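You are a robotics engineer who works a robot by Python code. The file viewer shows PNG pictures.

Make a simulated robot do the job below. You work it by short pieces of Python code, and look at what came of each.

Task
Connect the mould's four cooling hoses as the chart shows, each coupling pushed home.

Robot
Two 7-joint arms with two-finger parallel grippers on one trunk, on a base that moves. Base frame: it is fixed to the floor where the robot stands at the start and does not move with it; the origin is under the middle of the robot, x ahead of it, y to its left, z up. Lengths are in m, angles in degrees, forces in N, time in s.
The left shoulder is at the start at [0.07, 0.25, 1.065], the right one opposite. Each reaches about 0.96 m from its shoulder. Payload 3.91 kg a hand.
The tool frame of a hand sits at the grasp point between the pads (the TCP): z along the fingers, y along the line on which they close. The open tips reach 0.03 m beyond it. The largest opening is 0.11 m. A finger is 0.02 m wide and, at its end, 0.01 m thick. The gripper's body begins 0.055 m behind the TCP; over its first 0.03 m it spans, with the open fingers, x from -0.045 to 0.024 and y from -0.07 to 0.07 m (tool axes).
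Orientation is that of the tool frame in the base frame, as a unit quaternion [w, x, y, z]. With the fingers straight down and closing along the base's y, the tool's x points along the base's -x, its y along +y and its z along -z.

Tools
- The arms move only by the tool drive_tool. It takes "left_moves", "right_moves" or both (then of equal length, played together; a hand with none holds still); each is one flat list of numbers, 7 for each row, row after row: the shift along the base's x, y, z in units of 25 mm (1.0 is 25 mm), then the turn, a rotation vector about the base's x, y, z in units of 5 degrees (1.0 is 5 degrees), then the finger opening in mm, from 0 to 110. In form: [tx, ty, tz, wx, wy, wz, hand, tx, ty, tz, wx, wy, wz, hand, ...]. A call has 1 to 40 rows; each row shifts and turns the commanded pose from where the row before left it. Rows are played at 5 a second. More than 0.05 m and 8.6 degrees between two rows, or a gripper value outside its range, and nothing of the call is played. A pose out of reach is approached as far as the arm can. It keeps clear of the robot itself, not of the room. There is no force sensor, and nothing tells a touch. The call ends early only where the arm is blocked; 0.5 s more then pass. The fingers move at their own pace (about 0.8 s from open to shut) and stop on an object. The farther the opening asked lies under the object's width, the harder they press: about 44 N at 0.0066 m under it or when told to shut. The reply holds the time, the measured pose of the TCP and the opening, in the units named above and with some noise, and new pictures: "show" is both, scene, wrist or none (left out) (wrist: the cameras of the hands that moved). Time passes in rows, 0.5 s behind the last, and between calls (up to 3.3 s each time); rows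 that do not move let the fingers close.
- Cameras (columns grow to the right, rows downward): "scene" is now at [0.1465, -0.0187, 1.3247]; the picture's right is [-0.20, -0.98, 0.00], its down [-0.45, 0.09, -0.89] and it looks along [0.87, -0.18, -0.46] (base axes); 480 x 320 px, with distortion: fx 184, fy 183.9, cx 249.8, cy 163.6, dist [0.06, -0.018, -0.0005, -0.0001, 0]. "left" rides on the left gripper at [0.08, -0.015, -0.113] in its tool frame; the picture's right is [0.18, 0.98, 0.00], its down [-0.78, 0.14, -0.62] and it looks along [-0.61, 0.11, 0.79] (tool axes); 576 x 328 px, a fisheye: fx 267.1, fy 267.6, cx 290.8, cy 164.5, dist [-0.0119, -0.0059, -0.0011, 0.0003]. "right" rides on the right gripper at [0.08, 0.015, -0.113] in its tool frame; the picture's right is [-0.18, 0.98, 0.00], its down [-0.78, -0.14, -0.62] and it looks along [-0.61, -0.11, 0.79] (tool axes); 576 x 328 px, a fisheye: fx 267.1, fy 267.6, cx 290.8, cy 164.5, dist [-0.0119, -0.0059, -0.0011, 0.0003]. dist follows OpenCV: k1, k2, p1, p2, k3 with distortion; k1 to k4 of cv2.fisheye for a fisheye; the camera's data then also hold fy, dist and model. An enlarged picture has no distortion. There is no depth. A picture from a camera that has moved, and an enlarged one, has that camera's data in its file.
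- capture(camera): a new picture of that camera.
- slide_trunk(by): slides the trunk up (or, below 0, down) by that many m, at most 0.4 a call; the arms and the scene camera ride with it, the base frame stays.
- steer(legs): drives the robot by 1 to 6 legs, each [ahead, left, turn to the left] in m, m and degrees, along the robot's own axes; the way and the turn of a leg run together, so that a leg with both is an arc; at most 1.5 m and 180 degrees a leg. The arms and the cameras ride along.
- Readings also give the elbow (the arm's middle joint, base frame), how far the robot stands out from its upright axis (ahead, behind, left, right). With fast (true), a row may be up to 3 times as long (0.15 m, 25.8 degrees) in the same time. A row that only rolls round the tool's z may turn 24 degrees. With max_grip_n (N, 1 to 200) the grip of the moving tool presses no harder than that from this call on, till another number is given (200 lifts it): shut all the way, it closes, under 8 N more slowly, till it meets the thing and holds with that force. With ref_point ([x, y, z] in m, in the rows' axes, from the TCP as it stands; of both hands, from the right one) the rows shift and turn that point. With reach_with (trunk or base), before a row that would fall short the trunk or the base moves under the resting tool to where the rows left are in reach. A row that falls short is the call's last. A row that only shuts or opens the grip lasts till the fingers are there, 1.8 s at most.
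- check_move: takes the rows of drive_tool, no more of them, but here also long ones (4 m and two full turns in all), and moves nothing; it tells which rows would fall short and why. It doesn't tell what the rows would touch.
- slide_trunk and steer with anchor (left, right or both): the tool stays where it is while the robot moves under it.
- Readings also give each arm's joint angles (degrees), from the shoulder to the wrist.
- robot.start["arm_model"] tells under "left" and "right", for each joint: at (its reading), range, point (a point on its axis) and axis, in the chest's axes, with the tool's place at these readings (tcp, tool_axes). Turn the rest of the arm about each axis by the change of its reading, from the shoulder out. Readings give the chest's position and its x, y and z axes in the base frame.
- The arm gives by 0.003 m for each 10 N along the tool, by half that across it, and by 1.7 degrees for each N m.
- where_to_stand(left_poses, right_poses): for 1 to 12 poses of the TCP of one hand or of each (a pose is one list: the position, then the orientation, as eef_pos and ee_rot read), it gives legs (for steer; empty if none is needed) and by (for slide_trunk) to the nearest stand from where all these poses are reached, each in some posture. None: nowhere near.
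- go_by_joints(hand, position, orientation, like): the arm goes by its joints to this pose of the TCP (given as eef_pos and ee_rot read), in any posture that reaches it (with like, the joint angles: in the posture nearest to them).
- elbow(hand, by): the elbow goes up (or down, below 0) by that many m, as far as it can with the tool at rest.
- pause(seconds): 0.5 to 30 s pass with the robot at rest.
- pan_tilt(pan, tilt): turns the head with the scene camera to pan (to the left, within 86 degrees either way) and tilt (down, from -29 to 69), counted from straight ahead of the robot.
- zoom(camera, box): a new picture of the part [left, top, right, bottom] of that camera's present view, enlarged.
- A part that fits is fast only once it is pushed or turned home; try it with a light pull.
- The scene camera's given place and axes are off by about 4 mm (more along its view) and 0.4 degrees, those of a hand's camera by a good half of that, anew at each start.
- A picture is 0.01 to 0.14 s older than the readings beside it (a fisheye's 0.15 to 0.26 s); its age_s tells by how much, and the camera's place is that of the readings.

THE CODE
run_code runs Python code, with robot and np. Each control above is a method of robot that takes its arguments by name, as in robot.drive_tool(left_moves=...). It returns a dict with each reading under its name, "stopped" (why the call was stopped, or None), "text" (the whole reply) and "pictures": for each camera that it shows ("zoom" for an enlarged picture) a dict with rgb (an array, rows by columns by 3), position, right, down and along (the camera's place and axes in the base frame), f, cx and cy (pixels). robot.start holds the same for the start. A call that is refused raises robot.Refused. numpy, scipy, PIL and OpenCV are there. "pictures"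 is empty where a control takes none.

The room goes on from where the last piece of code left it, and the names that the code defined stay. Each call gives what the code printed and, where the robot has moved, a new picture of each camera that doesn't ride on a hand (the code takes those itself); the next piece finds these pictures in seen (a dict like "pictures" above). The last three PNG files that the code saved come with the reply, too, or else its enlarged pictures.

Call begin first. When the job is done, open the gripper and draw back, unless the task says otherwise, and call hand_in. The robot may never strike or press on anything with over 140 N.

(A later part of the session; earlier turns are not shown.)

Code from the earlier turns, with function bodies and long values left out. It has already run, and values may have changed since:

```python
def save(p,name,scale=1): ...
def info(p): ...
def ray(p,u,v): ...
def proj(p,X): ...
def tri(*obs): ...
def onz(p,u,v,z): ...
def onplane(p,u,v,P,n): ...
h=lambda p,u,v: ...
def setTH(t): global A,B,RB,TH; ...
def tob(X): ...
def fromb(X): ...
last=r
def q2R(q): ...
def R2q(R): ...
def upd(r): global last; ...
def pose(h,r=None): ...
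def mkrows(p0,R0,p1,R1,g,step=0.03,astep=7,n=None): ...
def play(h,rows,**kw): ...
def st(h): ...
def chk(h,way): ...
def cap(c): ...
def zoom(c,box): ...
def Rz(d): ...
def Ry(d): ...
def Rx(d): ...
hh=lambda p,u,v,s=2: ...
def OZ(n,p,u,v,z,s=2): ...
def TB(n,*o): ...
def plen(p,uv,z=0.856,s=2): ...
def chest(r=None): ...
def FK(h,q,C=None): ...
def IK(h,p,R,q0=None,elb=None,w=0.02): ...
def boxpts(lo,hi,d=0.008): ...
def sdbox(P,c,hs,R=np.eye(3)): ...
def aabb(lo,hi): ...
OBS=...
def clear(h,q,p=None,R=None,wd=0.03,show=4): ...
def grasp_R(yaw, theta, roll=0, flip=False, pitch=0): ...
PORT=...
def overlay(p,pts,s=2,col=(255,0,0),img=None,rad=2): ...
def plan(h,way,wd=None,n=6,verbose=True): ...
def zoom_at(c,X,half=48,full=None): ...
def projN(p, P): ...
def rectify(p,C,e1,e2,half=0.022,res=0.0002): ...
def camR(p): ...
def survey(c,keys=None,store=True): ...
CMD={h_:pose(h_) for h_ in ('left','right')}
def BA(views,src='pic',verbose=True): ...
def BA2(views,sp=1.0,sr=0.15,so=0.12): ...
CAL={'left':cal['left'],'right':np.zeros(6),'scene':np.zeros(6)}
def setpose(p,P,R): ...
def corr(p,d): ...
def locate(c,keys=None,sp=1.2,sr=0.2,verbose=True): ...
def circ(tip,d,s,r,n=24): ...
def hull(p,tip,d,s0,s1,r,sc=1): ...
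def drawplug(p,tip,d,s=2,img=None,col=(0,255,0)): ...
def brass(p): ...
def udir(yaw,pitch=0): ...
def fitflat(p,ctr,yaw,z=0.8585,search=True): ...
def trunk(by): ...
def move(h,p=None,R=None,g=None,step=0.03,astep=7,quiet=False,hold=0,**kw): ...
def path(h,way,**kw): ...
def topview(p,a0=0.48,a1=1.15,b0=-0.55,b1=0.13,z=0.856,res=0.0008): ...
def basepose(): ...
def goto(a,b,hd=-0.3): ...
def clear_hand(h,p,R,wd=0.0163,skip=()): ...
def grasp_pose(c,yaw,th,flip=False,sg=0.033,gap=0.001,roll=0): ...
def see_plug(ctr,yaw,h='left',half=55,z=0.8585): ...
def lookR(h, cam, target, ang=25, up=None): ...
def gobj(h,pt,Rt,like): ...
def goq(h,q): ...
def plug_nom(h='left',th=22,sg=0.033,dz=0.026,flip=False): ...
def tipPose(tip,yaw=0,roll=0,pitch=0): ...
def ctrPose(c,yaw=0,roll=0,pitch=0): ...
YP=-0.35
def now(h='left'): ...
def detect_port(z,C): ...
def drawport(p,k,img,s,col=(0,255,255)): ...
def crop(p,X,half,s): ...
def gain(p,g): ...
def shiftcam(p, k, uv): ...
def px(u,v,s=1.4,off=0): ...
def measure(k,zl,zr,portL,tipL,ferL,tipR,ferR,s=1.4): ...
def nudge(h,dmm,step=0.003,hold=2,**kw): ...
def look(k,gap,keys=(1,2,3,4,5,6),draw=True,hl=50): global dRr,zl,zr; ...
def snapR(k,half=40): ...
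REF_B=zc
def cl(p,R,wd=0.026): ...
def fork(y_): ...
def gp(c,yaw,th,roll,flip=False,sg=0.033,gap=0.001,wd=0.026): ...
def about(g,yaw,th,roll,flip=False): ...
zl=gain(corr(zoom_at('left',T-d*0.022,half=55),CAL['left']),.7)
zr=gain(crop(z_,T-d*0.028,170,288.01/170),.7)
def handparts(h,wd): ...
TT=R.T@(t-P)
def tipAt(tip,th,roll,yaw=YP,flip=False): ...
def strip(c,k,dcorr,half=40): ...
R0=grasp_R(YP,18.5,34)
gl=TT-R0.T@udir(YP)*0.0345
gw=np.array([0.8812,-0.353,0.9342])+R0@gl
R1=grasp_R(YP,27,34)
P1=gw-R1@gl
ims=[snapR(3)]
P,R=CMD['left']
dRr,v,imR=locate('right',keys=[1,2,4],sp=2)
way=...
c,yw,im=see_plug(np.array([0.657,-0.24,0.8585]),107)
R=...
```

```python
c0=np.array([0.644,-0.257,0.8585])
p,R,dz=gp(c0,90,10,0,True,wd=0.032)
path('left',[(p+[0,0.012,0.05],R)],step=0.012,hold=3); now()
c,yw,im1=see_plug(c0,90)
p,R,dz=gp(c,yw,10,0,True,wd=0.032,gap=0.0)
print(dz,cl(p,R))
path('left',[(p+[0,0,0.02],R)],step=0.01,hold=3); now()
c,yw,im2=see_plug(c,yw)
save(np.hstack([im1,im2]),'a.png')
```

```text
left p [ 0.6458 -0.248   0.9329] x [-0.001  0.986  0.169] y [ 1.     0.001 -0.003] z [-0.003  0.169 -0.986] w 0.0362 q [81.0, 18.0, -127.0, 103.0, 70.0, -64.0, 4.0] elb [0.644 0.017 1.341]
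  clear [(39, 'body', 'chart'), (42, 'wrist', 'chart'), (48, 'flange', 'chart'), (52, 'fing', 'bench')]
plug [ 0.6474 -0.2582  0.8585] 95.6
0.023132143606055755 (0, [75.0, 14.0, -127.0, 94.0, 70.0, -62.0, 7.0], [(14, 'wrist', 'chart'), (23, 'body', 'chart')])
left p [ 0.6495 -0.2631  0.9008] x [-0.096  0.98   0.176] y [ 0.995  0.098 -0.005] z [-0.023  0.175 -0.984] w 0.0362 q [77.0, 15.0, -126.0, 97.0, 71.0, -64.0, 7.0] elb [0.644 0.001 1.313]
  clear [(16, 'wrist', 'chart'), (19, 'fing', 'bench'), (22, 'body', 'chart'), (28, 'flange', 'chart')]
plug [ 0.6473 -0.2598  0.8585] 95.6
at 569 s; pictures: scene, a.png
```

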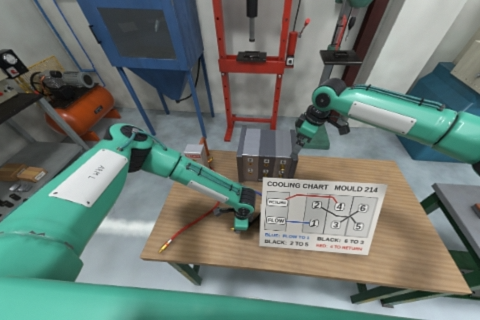

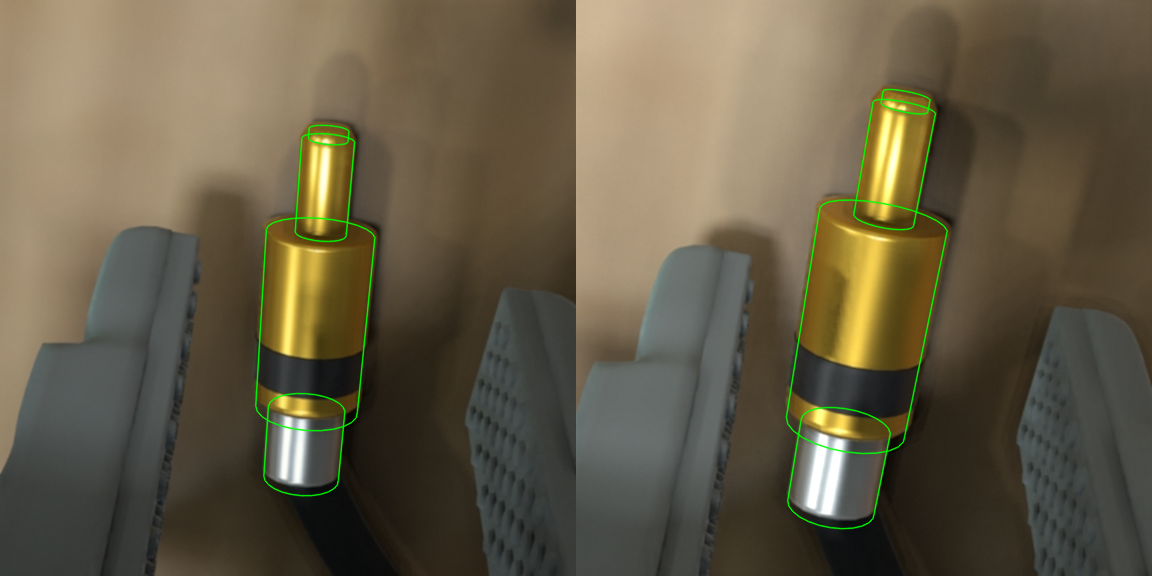

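```python
p,R,dz=gp(c,yw,10,0,True,wd=0.032,gap=0.0015,sg=0.0345)
path('left',[(p,R)],step=0.007,g=32,hold=1); now()
move('left',g=0,hold=2)
zb=zoom('left',[220,70,360,210])
path('left',[(p+[0.015,0.015,0.04],R)],step=0.008,hold=1)
save(np.hstack([REF_B['rgb'],zb['rgb'],zoom('left',[220,70,360,210])['rgb']]),'a.png',0.8)
save(cap('right'),'b.png',1.5)
```

```text
left p [ 0.6486 -0.2653  0.883 ] x [-0.096  0.98   0.176] y [ 0.995  0.098 -0.005] z [-0.023  0.175 -0.984] w 0.0327 q [75.0, 14.0, -126.0, 94.0, 70.0, -63.0, 7.0] elb [ 0.642 -0.008  1.303]
  clear [(2, 'fing', 'bench'), (10, 'wrist', 'chart'), (19, 'body', 'chart'), (25, 'flange', 'chart')]
left p [ 0.6487 -0.2655  0.8831] x [-0.094  0.98   0.177] y [ 0.995  0.097 -0.008] z [-0.025  0.176 -0.984] w 0.0163 q [75.0, 14.0, -126.0, 94.0, 70.0, -63.0, 7.0] elb [ 0.642 -0.008  1.303]
left p [ 0.6634 -0.2494  0.9232] x [-0.094  0.98   0.177] y [ 0.995  0.097 -0.008] z [-0.025  0.176 -0.984] w 0.0163 q [80.0, 18.0, -125.0, 98.0, 73.0, -64.0, 5.0] elb [0.642 0.015 1.335]
at 572 s; pictures: scene, a.png, b.png
```

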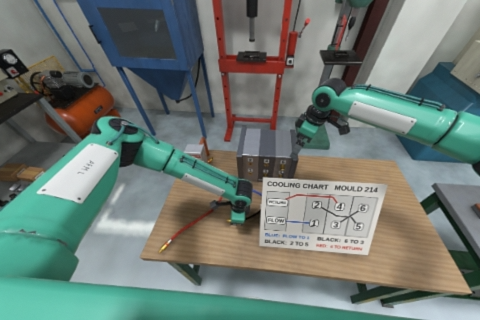

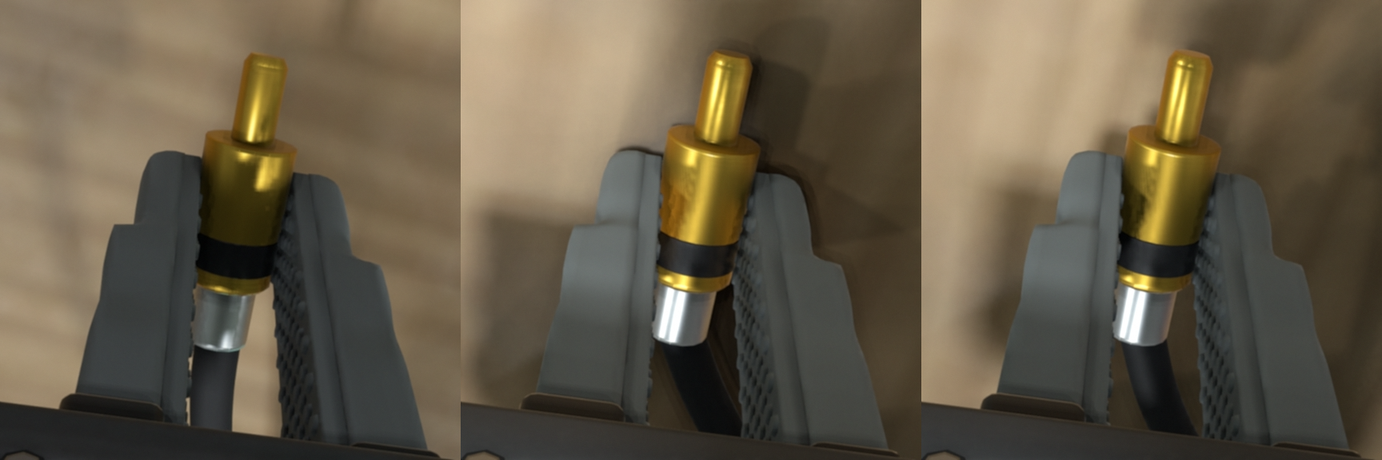

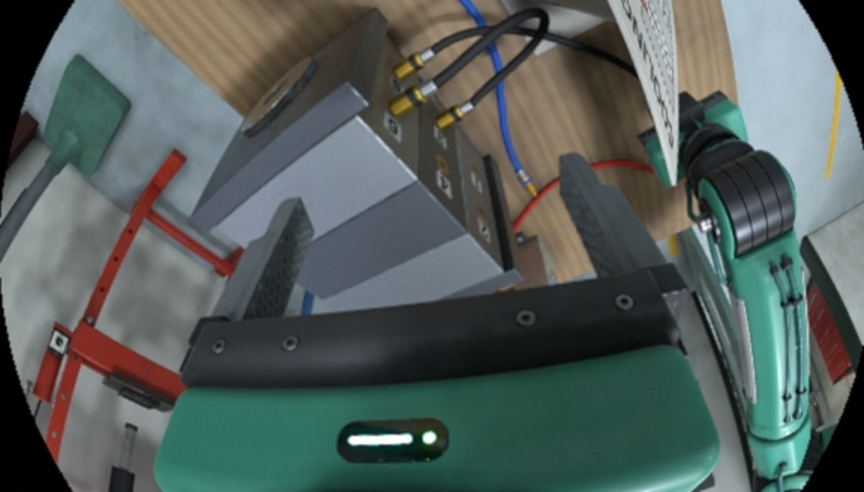

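```python
po,Ro=lookR('right',np.array([0.77,-0.66,1.23]),[0.89,-0.30,0.99],22); print(po)
print(plan('right',[(po,Ro)])); path('right',[(po,Ro)],hold=1)
G=dict(th=10,sg=0.0335,dz=0.023,flip=True)
wayL=[ctrPose([0.715,-0.245,0.925],70,0),ctrPose([0.78,-0.255,0.965],35,0),ctrPose([0.82,-0.275,0.99],10,0),tipPose(PORT[2]-[0.036,0,0],YP,-4)]
plan('left',wayL+[tipPose(PORT[2]+[0.016,0,0],YP,-4)],wd=.0164)
print(cl(*tipPose(PORT[2]+[0.016,0,0],YP,-4),wd=.028))
path('left',wayL[:3],step=0.007,astep=3,hold=1); now()
save(cap('right'),'b.png',2); save(zoom('scene',[190,130,310,230]),'a.png',1.6)
```

```text
[ 0.8256 -0.5406  1.1849]
 plan [ 0.826 -0.541  1.185] err 0.0 q [74.0, 53.0, -79.0, 99.0, 98.0, -58.0, -31.0] min (45, 'fing', 'chart')
(45, 'fing', 'chart')
right p [ 0.8295 -0.5368  1.1862] x [-0.259 -0.77  -0.583] y [-0.947  0.321 -0.003] z [ 0.19   0.552 -0.812] w 0.1099 q [74.0, 52.0, -78.0, 99.0, 97.0, -58.0, -30.0] elb [ 0.516 -0.892  1.345]
 plan [ 0.714 -0.249  0.948] err 0.0 q [84.0, 17.0, -127.0, 95.0, 74.0, -62.0, -23.0] min (24, 'wrist', 'chart')
 plan [ 0.777 -0.257  0.988] err 0.0 q [89.0, 16.0, -127.0, 91.0, 77.0, -57.0, -63.0] min (25, 'body', 'chart')
 plan [ 0.816 -0.276  1.013] err 0.0 q [91.0, 15.0, -125.0, 86.0, 82.0, -54.0, -93.0] min (29, 'body', 'chart')
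 plan [ 0.834 -0.29   1.013] err 0.0 q [91.0, 11.0, -125.0, 81.0, 84.0, -56.0, -106.0] min (32, 'body', 'chart')
 plan [ 0.886 -0.29   1.013] err 0.0 q [88.0, 9.0, -123.0, 69.0, 89.0, -57.0, -116.0] min (7, 'fing', 'mould')
(0, [85.0, 10.0, -118.0, 69.0, 84.0, -60.0, -117.0], [(7, 'fing', 'mould'), (8, 'fing', 'plateL')])
left p [ 0.7159 -0.2477  0.9501] x [0.343 0.922 0.178] y [ 0.938 -0.347 -0.006] z [ 0.056  0.169 -0.984] w 0.0163 q [85.0, 17.0, -127.0, 96.0, 74.0, -62.0, -23.0] elb [0.65  0.01  1.366]
left p [ 0.7775 -0.2561  0.9882] x [0.807 0.565 0.174] y [ 0.575 -0.818 -0.007] z [ 0.139  0.105 -0.985] w 0.0163 q [88.0, 17.0, -124.0, 91.0, 75.0, -60.0, -63.0] elb [0.65  0.012 1.391]
left p [ 0.8167 -0.2759  1.0132] x [0.97  0.17  0.175] y [ 0.173 -0.985 -0.002] z [ 0.172  0.032 -0.985] w 0.0163 q [89.0, 16.0, -122.0, 87.0, 79.0, -57.0, -93.0] elb [0.655 0.006 1.4  ]
  clear [(35, 'body', 'chart'), (38, 'flange', 'chart'), (53, 'wrist', 'chart'), (65, 'fing', 'plateL')]
at 581 s; pictures: scene, b.png, a.png
```

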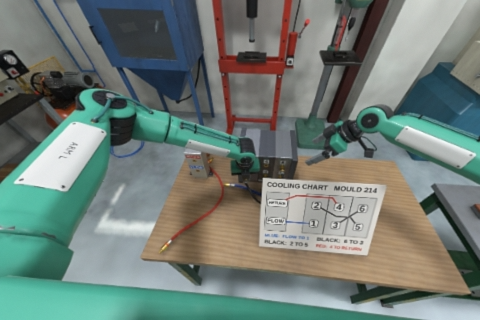

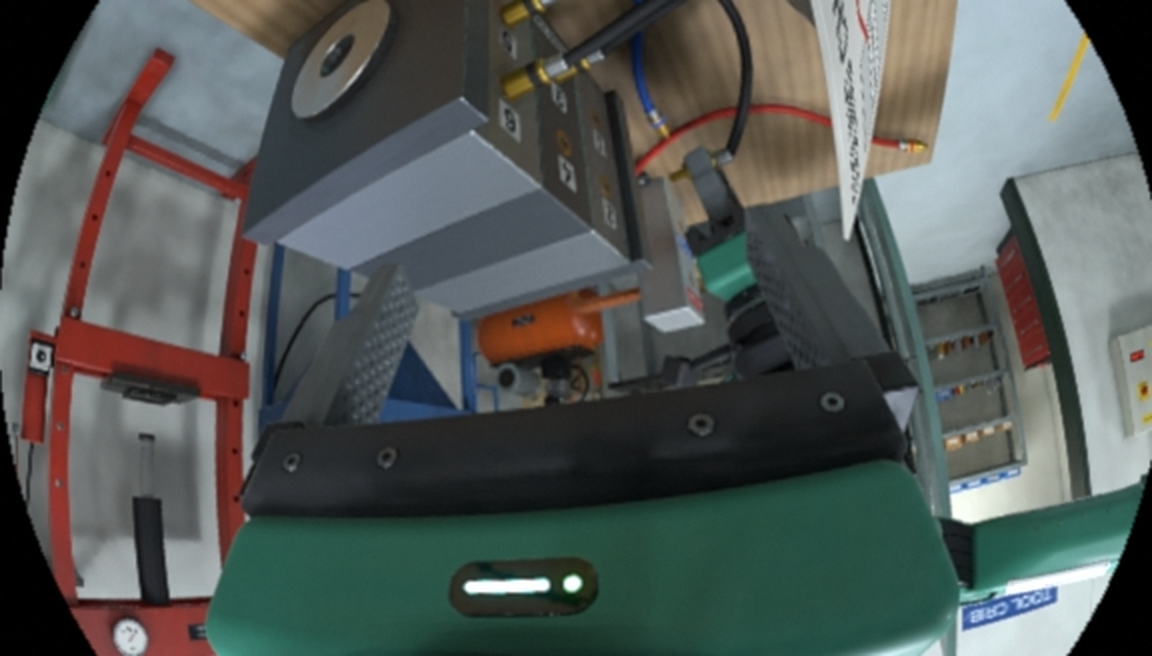

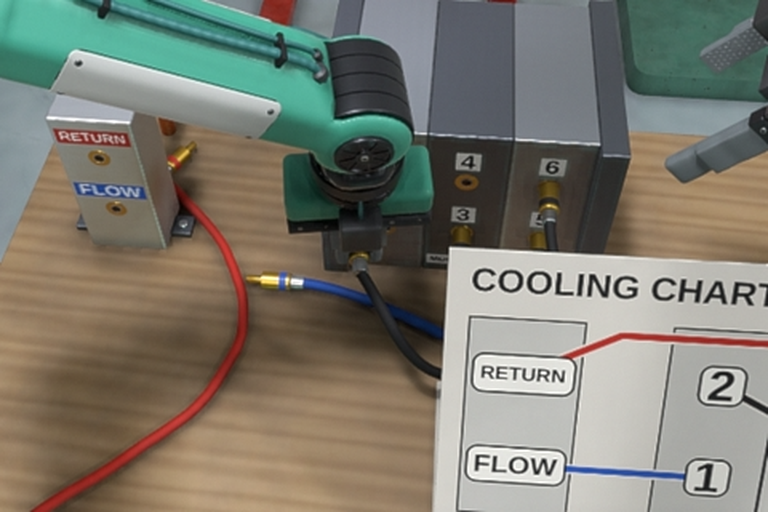

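```python
path('left',wayL[3:],step=0.005,astep=2,hold=2); now()
def look(k,gap,keys=(1,2,3,4,5,6),draw=True,hl=50,cl_=0.014,cr=0.020,hr=0.040):
    global zl,zr,dRr
    dRr,v,imR=locate('right',keys=list(keys),sp=2)
    d=udir(YP); T=PORT[k]-d*gap/1000
    zl=corr(zoom_at('left',T-d*cl_,half=hl),CAL['left']); zr=corr(zoom_at('right',T-d*cr,half=40),dRr)
    dist=np.linalg.norm(tob(zr['position'])-T); hf=hr*zr['f']/dist
    zr=crop(zr,T-d*cr,hf,288.01/hf)
    zl=gain(zl,.7);zr=gain(zr,.7)
    if draw: im=np.hstack([drawport(zl,k,drawplug(zl,T,d,s=1),1),drawport(zr,k,drawplug(zr,T,d,s=1),1)])
    else: im=np.hstack([zl['rgb'],zr['rgb']])
    save(im,'b.png',1.4)
look(2,36,keys=(1,2,4),hl=85,cl_=0.004,cr=0.010,hr=0.05)
```

```text
left p [ 0.8348 -0.2894  1.0135] x [ 0.985 -0.023  0.172] y [-0.011 -0.997 -0.072] z [ 0.173  0.069 -0.982] w 0.0163 q [89.0, 13.0, -122.0, 81.0, 81.0, -59.0, -106.0] elb [ 0.66  -0.018  1.394]
  clear [(33, 'body', 'chart'), (39, 'flange', 'chart'), (45, 'body', 'plateL'), (47, 'fing', 'plateL')]
locate right [1, 2, 4] [-1.13 -0.7  -1.43 -0.05 -0.09  0.04] res 0.07
at 583 s; pictures: scene, b.png
```

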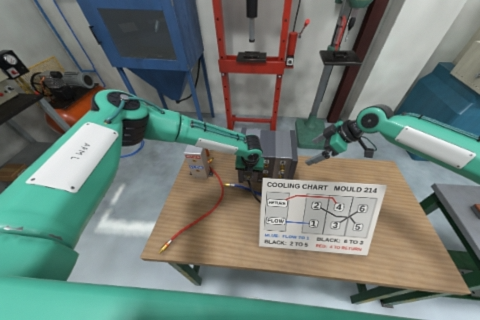

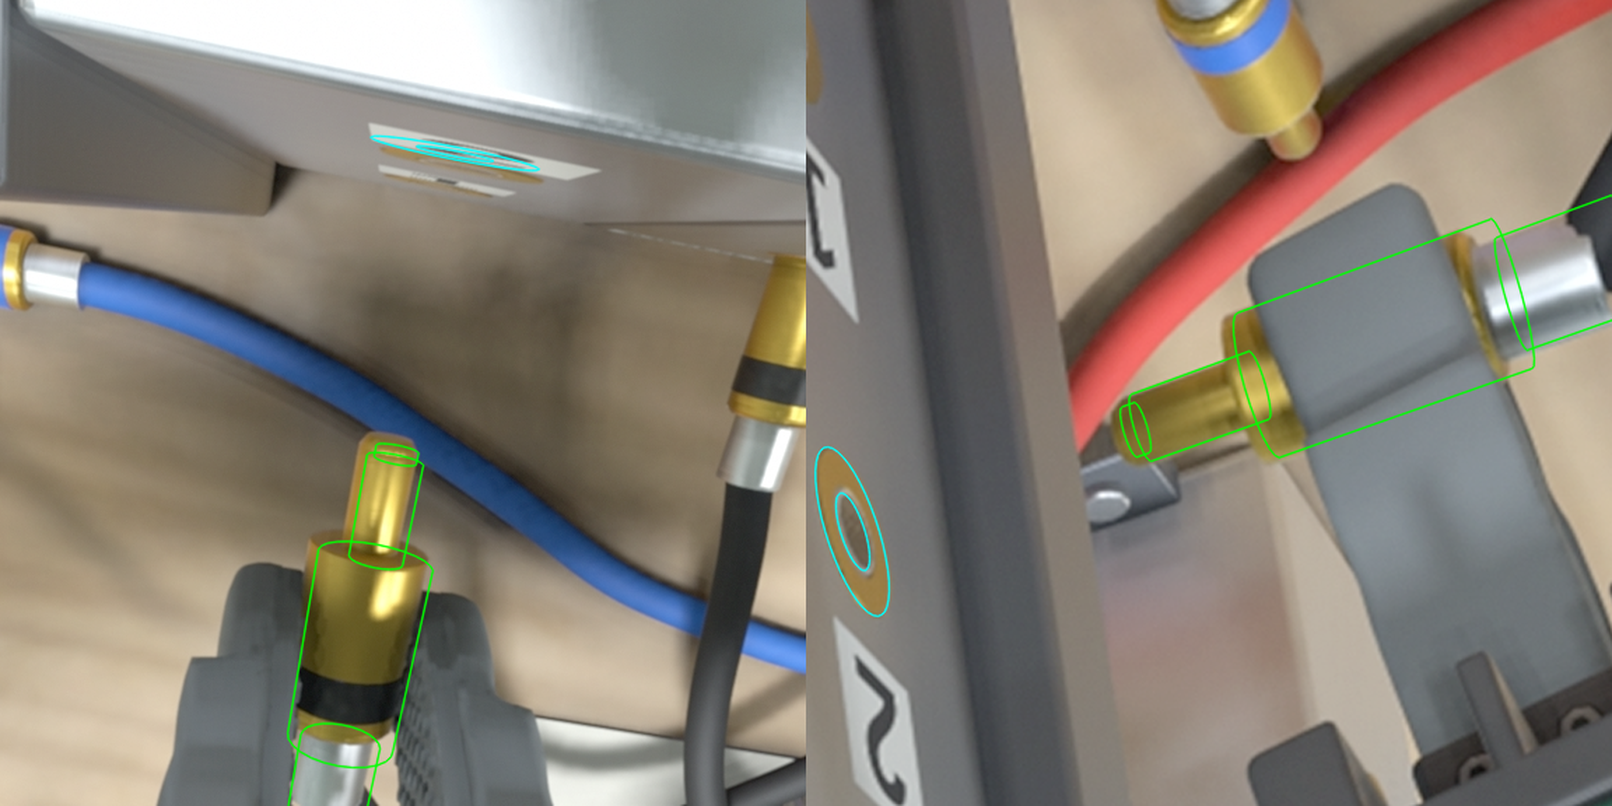

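```python
t,d=measure(2,zl,zr,(461.5,165),(388,440),(343,722),(1127,434),(1488,303))
```

```text
cam shift mm [1.1 1.1 0. ]
tip-port mm [-34.6   2.9  -1.7] [0.3, 0.3] [0.5, 0.5] len 44.0 yaw 1.3 pitch -0.7
at 583 s; pictures: b.png
```

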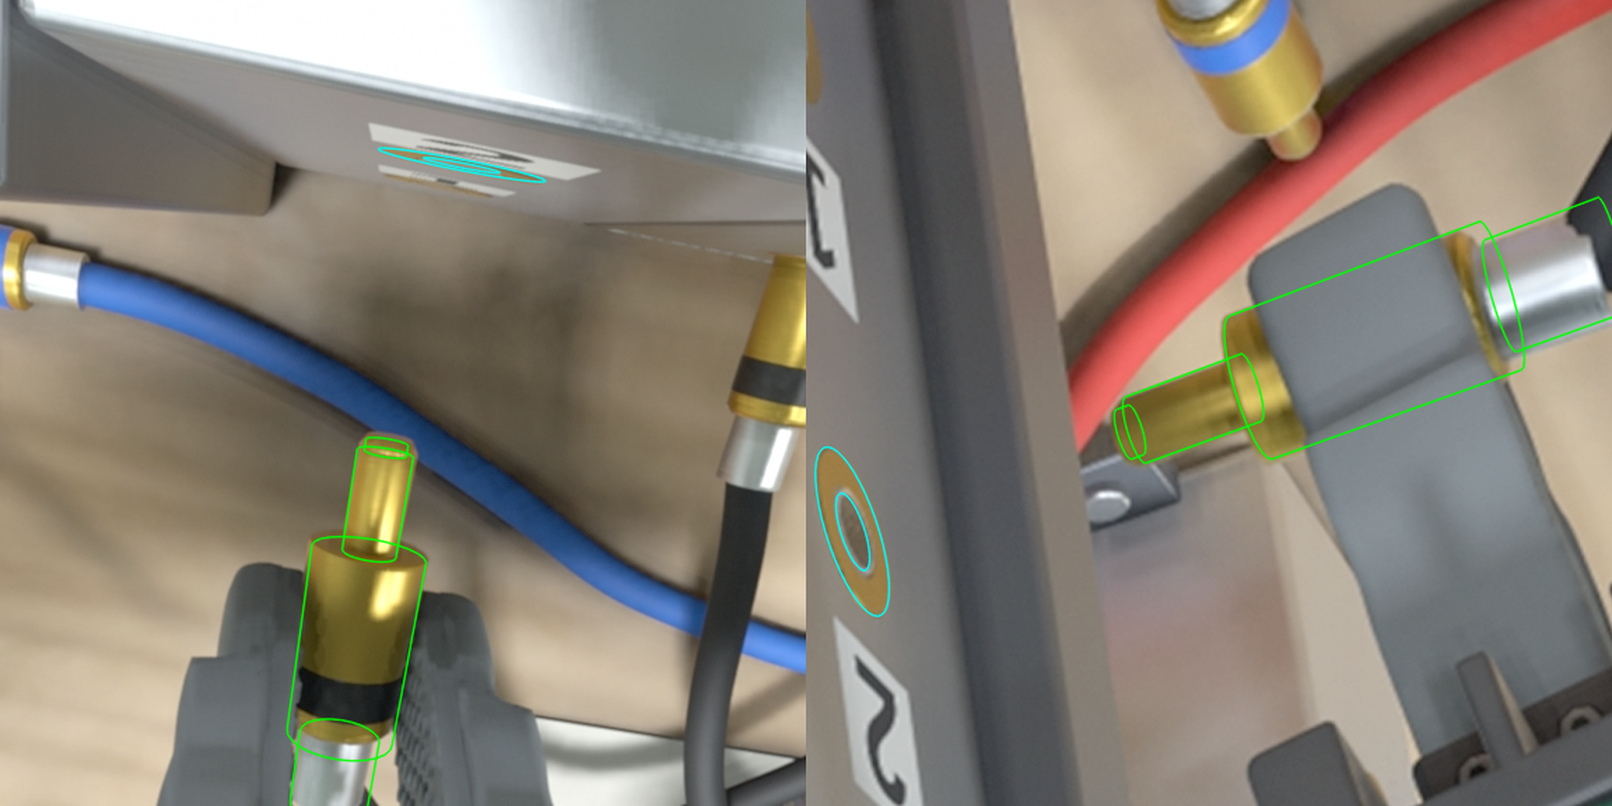

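```python
nudge('left',[10,-2.8,1.7],hold=0); nudge('left',[21.3,-0.1,0],step=0.004); now()
look(2,3,keys=(1,4),hl=60)
save(cap('right'),'a.png',1.5)
```

```text
left p [ 0.8451 -0.292   1.0156] x [ 0.985 -0.023  0.172] y [-0.011 -0.997 -0.072] z [ 0.173  0.069 -0.982] w 0.0163 q [88.0, 12.0, -121.0, 79.0, 82.0, -59.0, -108.0] elb [ 0.659 -0.024  1.395]
left p [ 0.8647 -0.2921  1.0146] x [ 0.985 -0.023  0.172] y [-0.011 -0.997 -0.072] z [ 0.173  0.069 -0.982] w 0.0163 q [89.0, 11.0, -122.0, 75.0, 85.0, -58.0, -112.0] elb [ 0.661 -0.033  1.392]
  clear [(19, 'body', 'plateL'), (23, 'fing', 'plateL'), (28, 'fing', 'mould'), (30, 'body', 'mould')]
locate right [1, 4] [-1.49 -1.16 -0.36 -0.05 -0.05  0.04] res 0.05
at 586 s; pictures: scene, b.png, a.png
```

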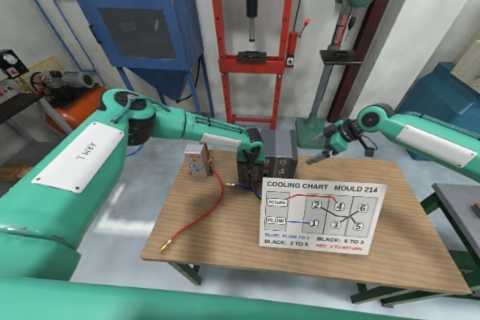

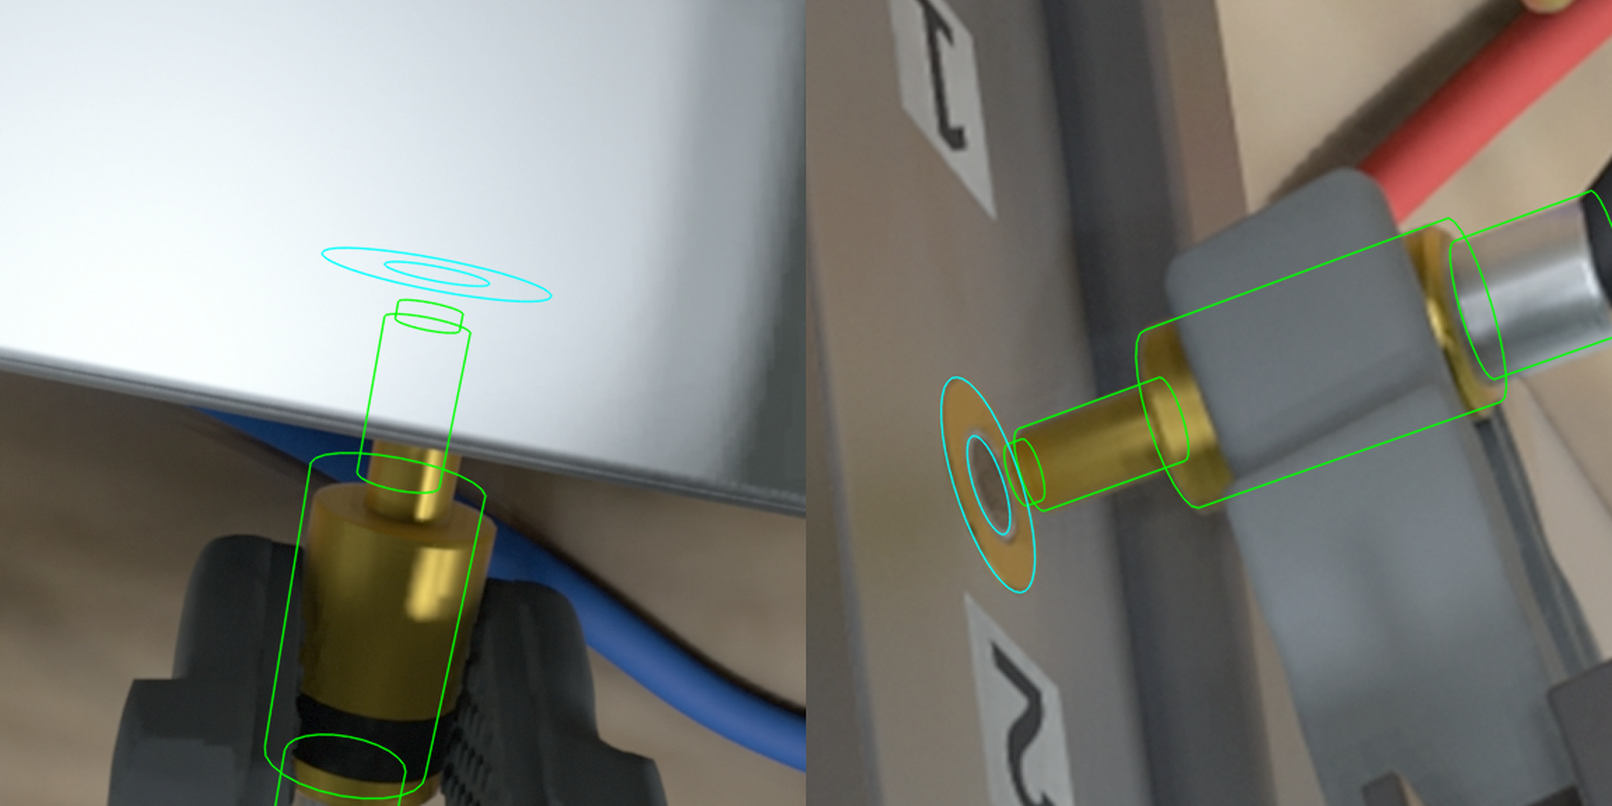

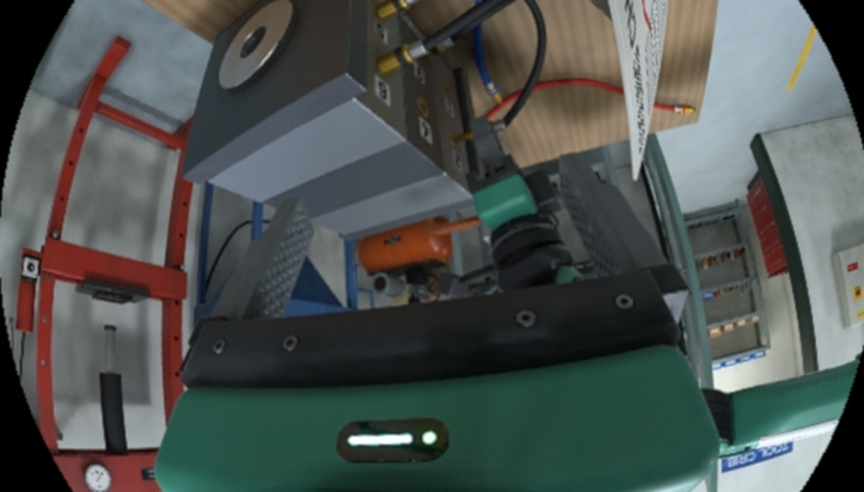

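```python
ims=[]
for s_ in (11,14,2.5):
    nudge('left',[s_,0,0],step=0.002); ims.append(snapR(2))
print(CMD['left'][0]); now()
save(np.hstack(ims),'a.png')
```

```text
left p [ 0.8737 -0.2932  1.0158] x [ 0.986 -0.021  0.164] y [-0.009 -0.997 -0.072] z [ 0.165  0.07  -0.984] w 0.0163 q [88.0, 10.0, -121.0, 72.0, 86.0, -59.0, -114.0] elb [ 0.663 -0.035  1.388]
left p [ 0.8869 -0.2918  1.0148] x [ 0.987 -0.019  0.157] y [-0.007 -0.997 -0.076] z [ 0.158  0.074 -0.985] w 0.0163 q [87.0, 9.0, -120.0, 68.0, 88.0, -60.0, -118.0] elb [ 0.664 -0.042  1.379]
left p [ 0.8869 -0.2918  1.0149] x [ 0.988 -0.019  0.155] y [-0.007 -0.997 -0.076] z [ 0.156  0.074 -0.985] w 0.0163 q [87.0, 9.0, -120.0, 68.0, 88.0, -60.0, -118.0] elb [ 0.663 -0.044  1.381]
[ 0.8925 -0.293   1.0143]
  clear [(6, 'fing', 'mould'), (8, 'body', 'mould'), (13, 'body', 'plateL'), (15, 'fing', 'plateL')]
at 591 s; pictures: scene, a.png
```

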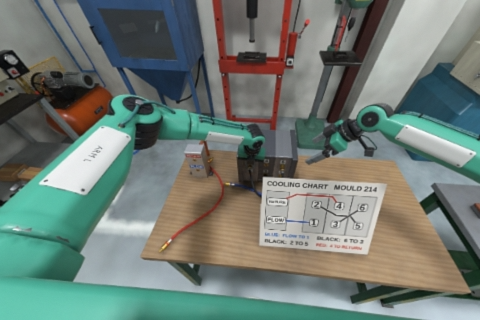

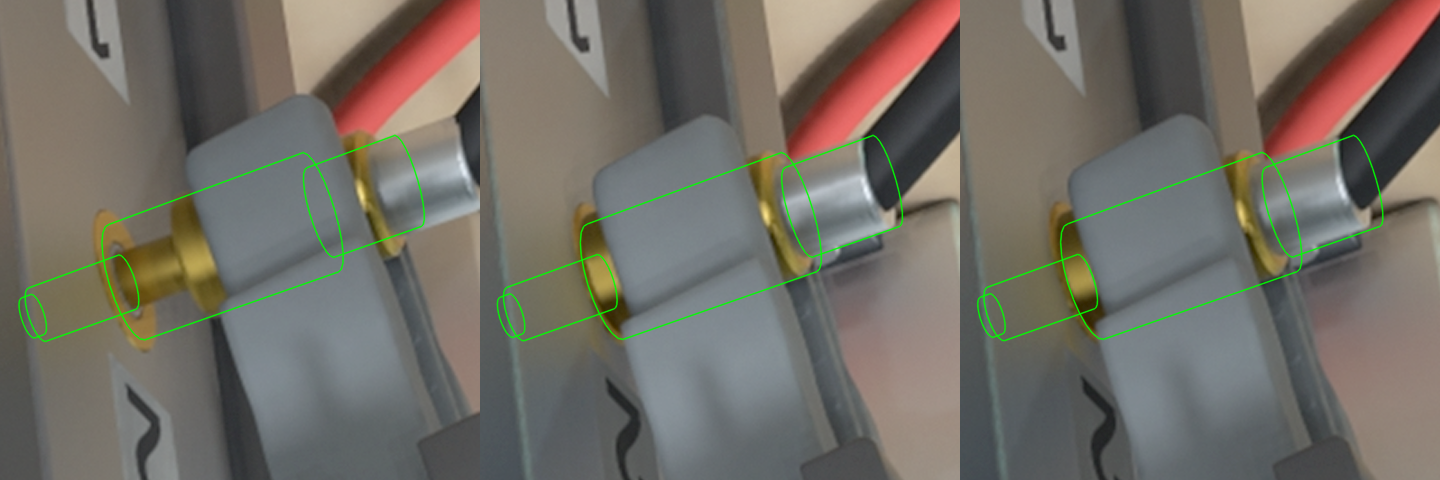

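```python
nudge('left',[-11.5,0,0],step=0.002)
nudge('left',[3.5,0,0],step=0.002,hold=0)
move('left',g=26,hold=2)
P,R=CMD['left']
path('left',[(P-R[:,2]*0.04+[-0.002,0,0],R),(P+[-0.03,0.02,0.12],R)],step=0.01,hold=2)
dRr,v,imR=locate('right',keys=[1,4],sp=2)
save(np.vstack([strip('right',k,dRr) for k in (2,6)]),'a.png',1.4); save(cap('left'),'b.png',2)
```

```text
left p [ 0.8865 -0.2915  1.0144] x [ 0.985 -0.021  0.172] y [-0.008 -0.997 -0.072] z [ 0.173  0.07  -0.982] w 0.0163 q [88.0, 10.0, -120.0, 71.0, 86.0, -59.0, -115.0] elb [ 0.663 -0.04   1.384]
left p [ 0.8866 -0.2916  1.0145] x [ 0.985 -0.021  0.17 ] y [-0.009 -0.997 -0.073] z [ 0.171  0.07  -0.983] w 0.0163 q [87.0, 10.0, -120.0, 70.0, 86.0, -59.0, -116.0] elb [ 0.66  -0.035  1.384]
left p [ 0.8872 -0.2923  1.0148] x [ 0.985 -0.021  0.17 ] y [-0.008 -0.997 -0.073] z [ 0.172  0.07  -0.983] w 0.0264 q [87.0, 10.0, -120.0, 70.0, 86.0, -59.0, -116.0] elb [ 0.663 -0.04   1.383]
left p [ 0.8764 -0.2942  1.0546] x [ 0.985 -0.021  0.17 ] y [-0.008 -0.997 -0.073] z [ 0.172  0.07  -0.983] w 0.0264 q [91.0, 11.0, -119.0, 74.0, 87.0, -62.0, -114.0] elb [ 0.661 -0.03   1.41 ]
left p [ 0.8561 -0.2731  1.1351] x [ 0.985 -0.021  0.17 ] y [-0.008 -0.997 -0.073] z [ 0.172  0.07  -0.983] w 0.0264 q [99.0, 18.0, -117.0, 86.0, 90.0, -67.0, -112.0] elb [0.651 0.014 1.468]
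locate right [1, 4] [ 0.18 -0.83 -0.11  0.04 -0.02 -0.01] res 0.01
at 598 s; pictures: scene, a.png, b.png
```

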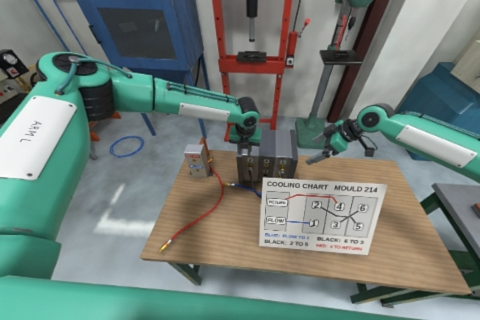

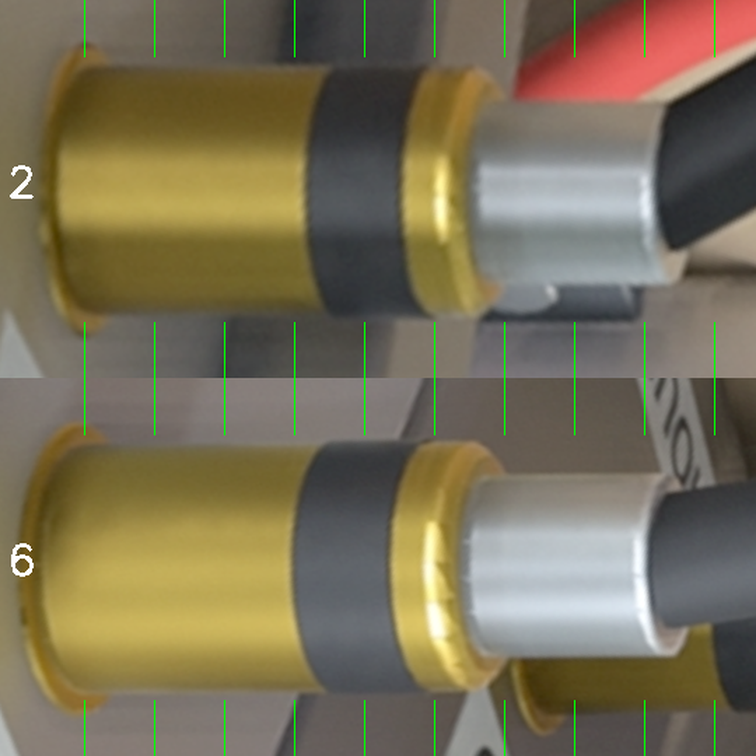

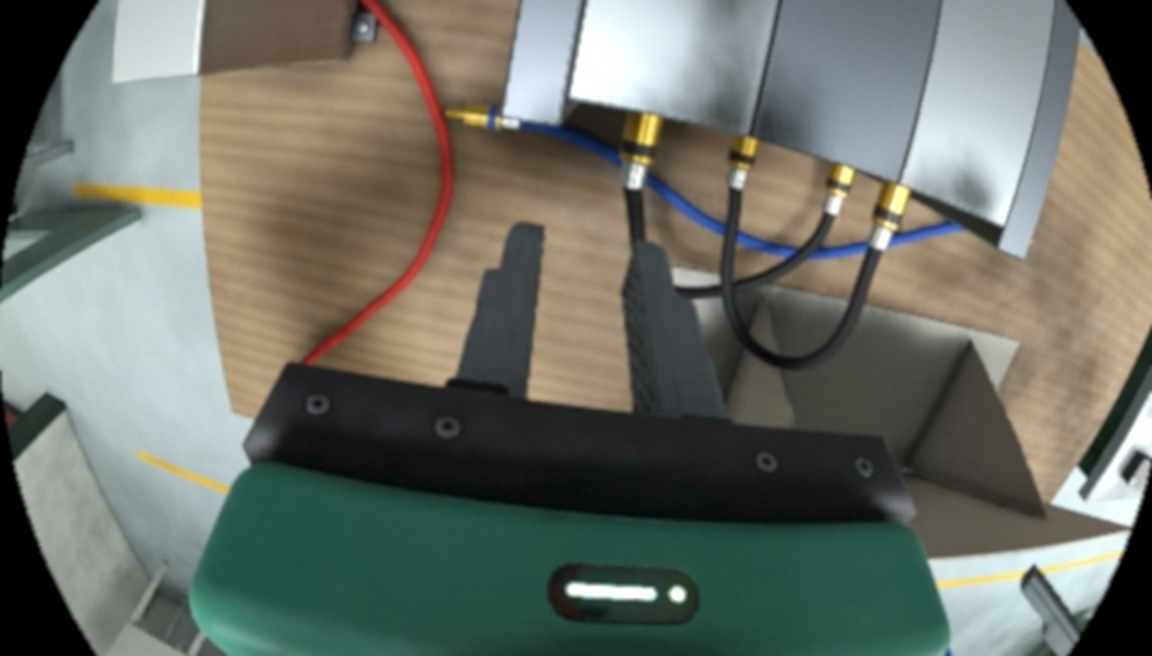

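```python
def handparts(h,wd):
    s=-1 if h=='left' else 1
    return dict(fing=np.vstack([boxpts([-.01,wd/2,-.055],[.01,wd/2+.011,.03]),boxpts([-.01,-wd/2-.011,-.055],[.01,-wd/2,.03]),boxpts([-.011,wd/2,-.055],[.011,wd/2+.018,.005]),boxpts([-.011,-wd/2-.018,-.055],[.011,-wd/2,.005])]),
      body=boxpts([-.046,-.07,-.121],[.025,.07,-.055]),
      flange=boxpts([-.035,-.035,-.16],[.035,.035,-.115]),
      cam=np.vstack([boxpts([.07,s*.016-.016,-.14],[.104,s*.016+.016,-.105]),boxpts([.035,s*.01-.012,-.152],[.09,s*.01+.012,-.12])]))
OBS['plateL']=aabb([0.892,-0.25,0.85],[1.13,-0.219,1.062])
c0=np.array([0.874,-0.183,0.8585])
for th in (-15,-22,-28):
    p,R,dz=gp(c0,90,th,0,True,wd=0.03,sg=0.029); print(th,dz,cl(p,R,wd=.03))
```

```text
-15 0.02491492057123554 (0, [70.0, 22.0, -113.0, 56.0, 108.0, -47.0, -64.0], [(-1, 'wrist', 'manif'), (17, 'body', 'plateL')])
-22 0.025951251688269623 (0, [68.0, 24.0, -109.0, 55.0, 114.0, -46.0, -72.0], [(-20, 'wrist', 'manif'), (4, 'fore', 'manif')])
-28 0.026822818936446925 (0, [65.0, 26.0, -104.0, 53.0, 119.0, -47.0, -80.0], [(-21, 'wrist', 'manif'), (-10, 'fore', 'manif')])
at 598 s; pictures: none, as the robot has not moved
```

```python
p,R,dz=gp(c0,90,-14,10,True,wd=0.03,sg=0.029,gap=0.0); print(dz,cl(p,R,wd=.03))
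way=[(np.array([0.82,-0.19,1.12]),grasp_R(60,0,5,True)),(p+[-0.015,0.005,0.07],R)]
plan('left',way+[(p,R)],wd=.03)
path('left',way,g=30,step=0.015,astep=5,hold=3); now()
c,yw,im=see_plug(c0,90); save(im,'a.png',1.2)
```

```text
0.027595873498898145 (0, [72.0, 26.0, -116.0, 66.0, 93.0, -36.0, -50.0], [(16, 'body', 'plateL'), (23, 'wrist', 'manif')])
 plan [ 0.82 -0.19  1.12] err 0.0 q [98.0, 31.0, -118.0, 94.0, 93.0, -62.0, -59.0] min (48, 'fing', 'plateL')
 plan [ 0.854 -0.166  0.955] err 0.0 q [80.0, 31.0, -117.0, 79.0, 89.0, -39.0, -42.0] min (9, 'body', 'plateL')
 plan [ 0.869 -0.171  0.885] err 0.0 q [72.0, 26.0, -116.0, 66.0, 93.0, -36.0, -50.0] min (-1, 'fing', 'bench')
left p [ 0.8214 -0.1882  1.1212] x [ 0.499  0.866 -0.001] y [ 0.863 -0.498  0.082] z [ 0.071 -0.042 -0.997] w 0.0305 q [98.0, 32.0, -117.0, 94.0, 93.0, -63.0, -59.0] elb [0.614 0.106 1.452]
left p [ 0.8588 -0.1655  0.9546] x [ 0.049  0.971 -0.232] y [ 0.985 -0.009  0.17 ] z [ 0.163 -0.237 -0.958] w 0.0305 q [80.0, 32.0, -117.0, 79.0, 89.0, -40.0, -43.0] elb [0.609 0.109 1.341]
  clear [(21, 'body', 'plateL'), (37, 'fing', 'plateL'), (52, 'body', 'mould'), (53, 'flange', 'plateL')]
plug [ 0.8735 -0.1828  0.8585] 89.3
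at 605 s; pictures: scene, a.png
```

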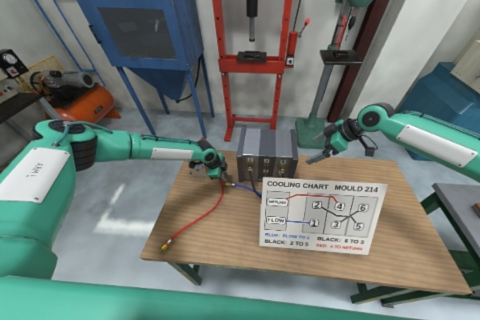

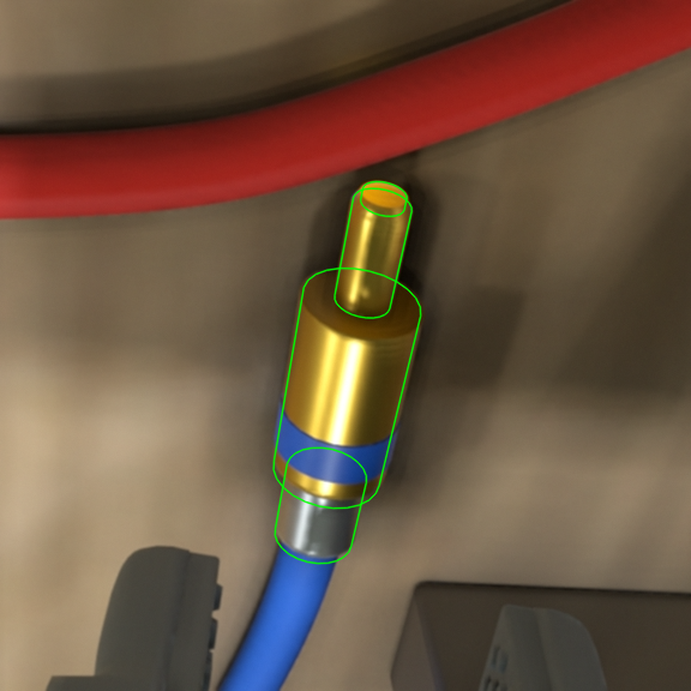

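```python
p,R,dz=gp(c,yw,-14,10,True,wd=0.028,sg=0.029,gap=-0.0005)
path('left',[(p+[0,0,0.025],R),(p,R)],step=0.008,g=28,hold=1); now()
move('left',g=0,hold=2)
zb=zoom('left',[220,70,360,210])
DZ=dz; g0=p+R[:,2]*dz
way=[about(g0+[-0.02,0.005,0.04],yw,-14,10,True),about([0.80,-0.12,0.90],85,-14,10,True),about([0.775,-0.025,0.90],80,-14,3,True),about([0.775,-0.025,0.8595],80,-14,0,True)]
plan('left',way,wd=.0164)
if last['left_gripper_width']>0.014:
    path('left',way,step=0.008,astep=3,hold=1); now()
save(zb,'a.png'); save(cap('right'),'b.png',1.5)
```

```text
left p [ 0.8722 -0.1699  0.9098] x [ 0.062  0.97  -0.235] y [ 0.985 -0.021  0.172] z [ 0.162 -0.242 -0.957] w 0.0283 q [74.0, 28.0, -115.0, 70.0, 91.0, -38.0, -49.0] elb [0.611 0.082 1.306]
left p [ 0.8714 -0.1688  0.8855] x [ 0.059  0.97  -0.237] y [ 0.985 -0.018  0.17 ] z [ 0.16  -0.243 -0.957] w 0.0283 q [72.0, 26.0, -115.0, 66.0, 92.0, -37.0, -52.0] elb [0.612 0.071 1.288]
  clear [(0, 'fing', 'bench'), (18, 'body', 'plateL'), (20, 'wrist', 'manif'), (33, 'fing', 'plateL')]
left p [ 0.8711 -0.1687  0.8853] x [ 0.059  0.97  -0.237] y [ 0.985 -0.018  0.17 ] z [ 0.16  -0.243 -0.957] w 0.0164 q [72.0, 26.0, -115.0, 66.0, 92.0, -37.0, -52.0] elb [0.612 0.071 1.288]
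 plan [ 0.849 -0.166  0.924] err 0.0 q [76.0, 30.0, -117.0, 76.0, 88.0, -38.0, -44.0] min (7, 'fing', 'bench')
 plan [ 0.796 -0.113  0.926] err 0.0 q [78.0, 40.0, -120.0, 87.0, 85.0, -35.0, -47.0] min (29, 'body', 'plateL')
 plan [ 0.775 -0.018  0.926] err 0.0 q [76.0, 48.0, -117.0, 83.0, 99.0, -44.0, -71.0] min (42, 'fing', 'bench')
 plan [ 0.776 -0.019  0.886] err 0.0 q [72.0, 44.0, -116.0, 76.0, 103.0, -44.0, -76.0] min (4, 'fing', 'bench')
left p [ 0.8529 -0.168   0.925 ] x [ 0.059  0.97  -0.237] y [ 0.985 -0.018  0.17 ] z [ 0.16  -0.243 -0.957] w 0.0164 q [77.0, 30.0, -117.0, 76.0, 88.0, -38.0, -44.0] elb [0.608 0.1   1.324]
left p [ 0.7971 -0.1109  0.9255] x [ 0.127  0.963 -0.237] y [ 0.982 -0.088  0.168] z [ 0.141 -0.254 -0.957] w 0.0164 q [78.0, 40.0, -120.0, 87.0, 85.0, -35.0, -46.0] elb [0.576 0.155 1.342]
left p [ 0.7763 -0.018   0.9267] x [ 0.184  0.954 -0.237] y [ 0.983 -0.177  0.05 ] z [ 0.006 -0.242 -0.97 ] w 0.0164 q [76.0, 49.0, -117.0, 84.0, 99.0, -44.0, -71.0] elb [0.533 0.198 1.341]
left p [ 0.7788 -0.0181  0.8867] x [ 0.171  0.955 -0.242] y [ 0.984 -0.177 -0.004] z [-0.046 -0.238 -0.97 ] w 0.0164 q [73.0, 45.0, -117.0, 77.0, 103.0, -44.0, -76.0] elb [0.547 0.183 1.315]
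  clear [(5, 'fing', 'bench'), (47, 'body', 'manif'), (64, 'wrist', 'manif'), (75, 'fore', 'manif')]
at 618 s; pictures: scene, a.png, b.png
```

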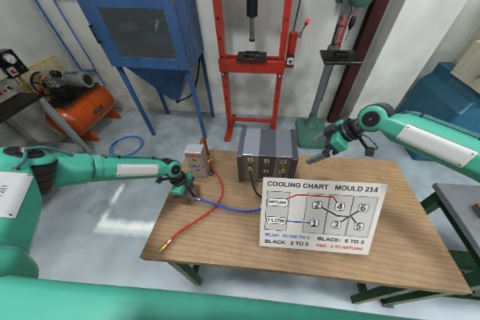

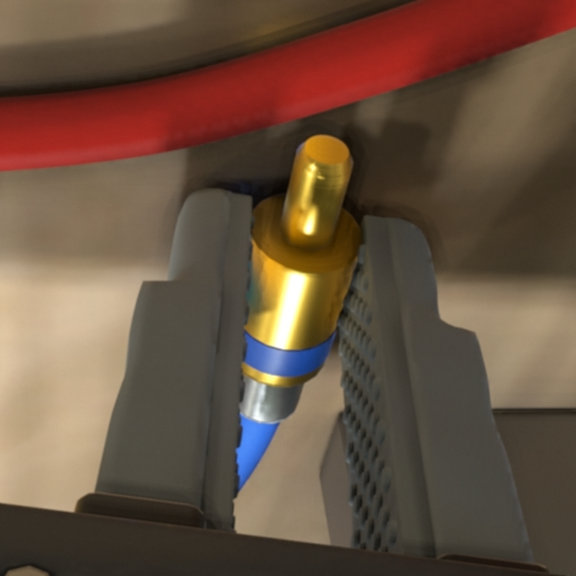

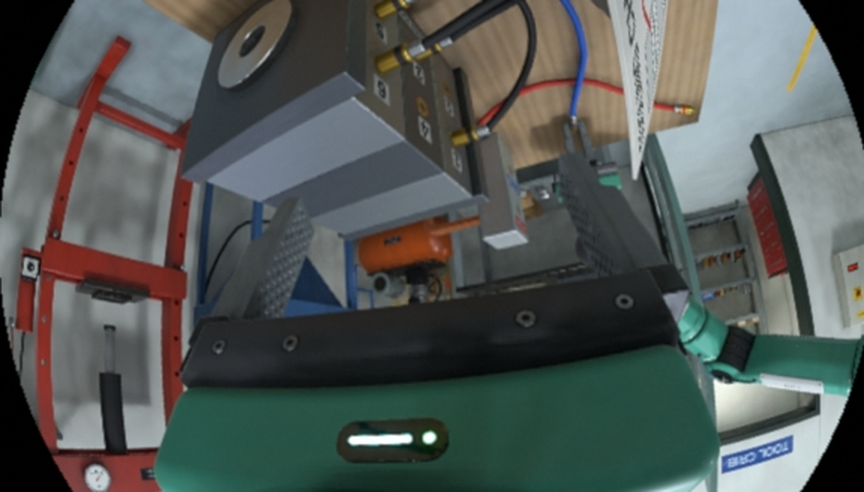

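```python
move('left',g=22,hold=3); move('left',g=36,hold=2)
P,R=CMD['left']
path('left',[(P+[0,0.005,0.07],R)],step=0.012,hold=3)
c,yw,im=see_plug(np.array([0.776,-0.026,0.8585]),80); save(im,'a.png')
p,R,dz=gp(c,yw,35,0,False,wd=0.032,sg=0.033,gap=0.0); print(dz)
way=[(P+[-0.02,-0.02,0.11],grasp_R(170,0,0,True)),(p+[0,0,0.07],R)]
plan('left',way+[(p,R)],wd=.036); chk('left',way+[(p,R)])
```

```text
left p [ 0.7788 -0.0181  0.8866] x [ 0.171  0.955 -0.242] y [ 0.984 -0.177 -0.004] z [-0.046 -0.238 -0.97 ] w 0.0225 q [73.0, 45.0, -117.0, 77.0, 103.0, -44.0, -76.0] elb [0.547 0.183 1.315]
left p [ 0.7789 -0.0182  0.8865] x [ 0.169  0.955 -0.244] y [ 0.985 -0.175 -0.003] z [-0.045 -0.24  -0.97 ] w 0.0367 q [73.0, 45.0, -117.0, 77.0, 103.0, -44.0, -76.0] elb [0.547 0.183 1.315]
left p [ 0.779  -0.0158  0.9555] x [ 0.169  0.955 -0.244] y [ 0.985 -0.175 -0.003] z [-0.045 -0.24  -0.97 ] w 0.0367 q [79.0, 50.0, -116.0, 85.0, 102.0, -50.0, -72.0] elb [0.533 0.201 1.355]
plug [ 0.7752 -0.0351  0.8585] 83.9
0.026625491377624644
 plan [ 0.756 -0.039  0.996] err 0.0 q [87.0, 47.0, -122.0, 97.0, 84.0, -56.0, 42.0] min (53, 'body', 'manif')
 plan [ 0.773 -0.055  0.95 ] err 0.0 q [75.0, 31.0, -117.0, 87.0, 59.0, -86.0, 153.0] min (61, 'body', 'manif')
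 plan [ 0.773 -0.055  0.88 ] err 0.0 q [69.0, 27.0, -118.0, 77.0, 56.0, -81.0, 153.0] min (0, 'fing', 'bench')
9 rows: every row is in reach
at 623 s; pictures: scene, a.png
```

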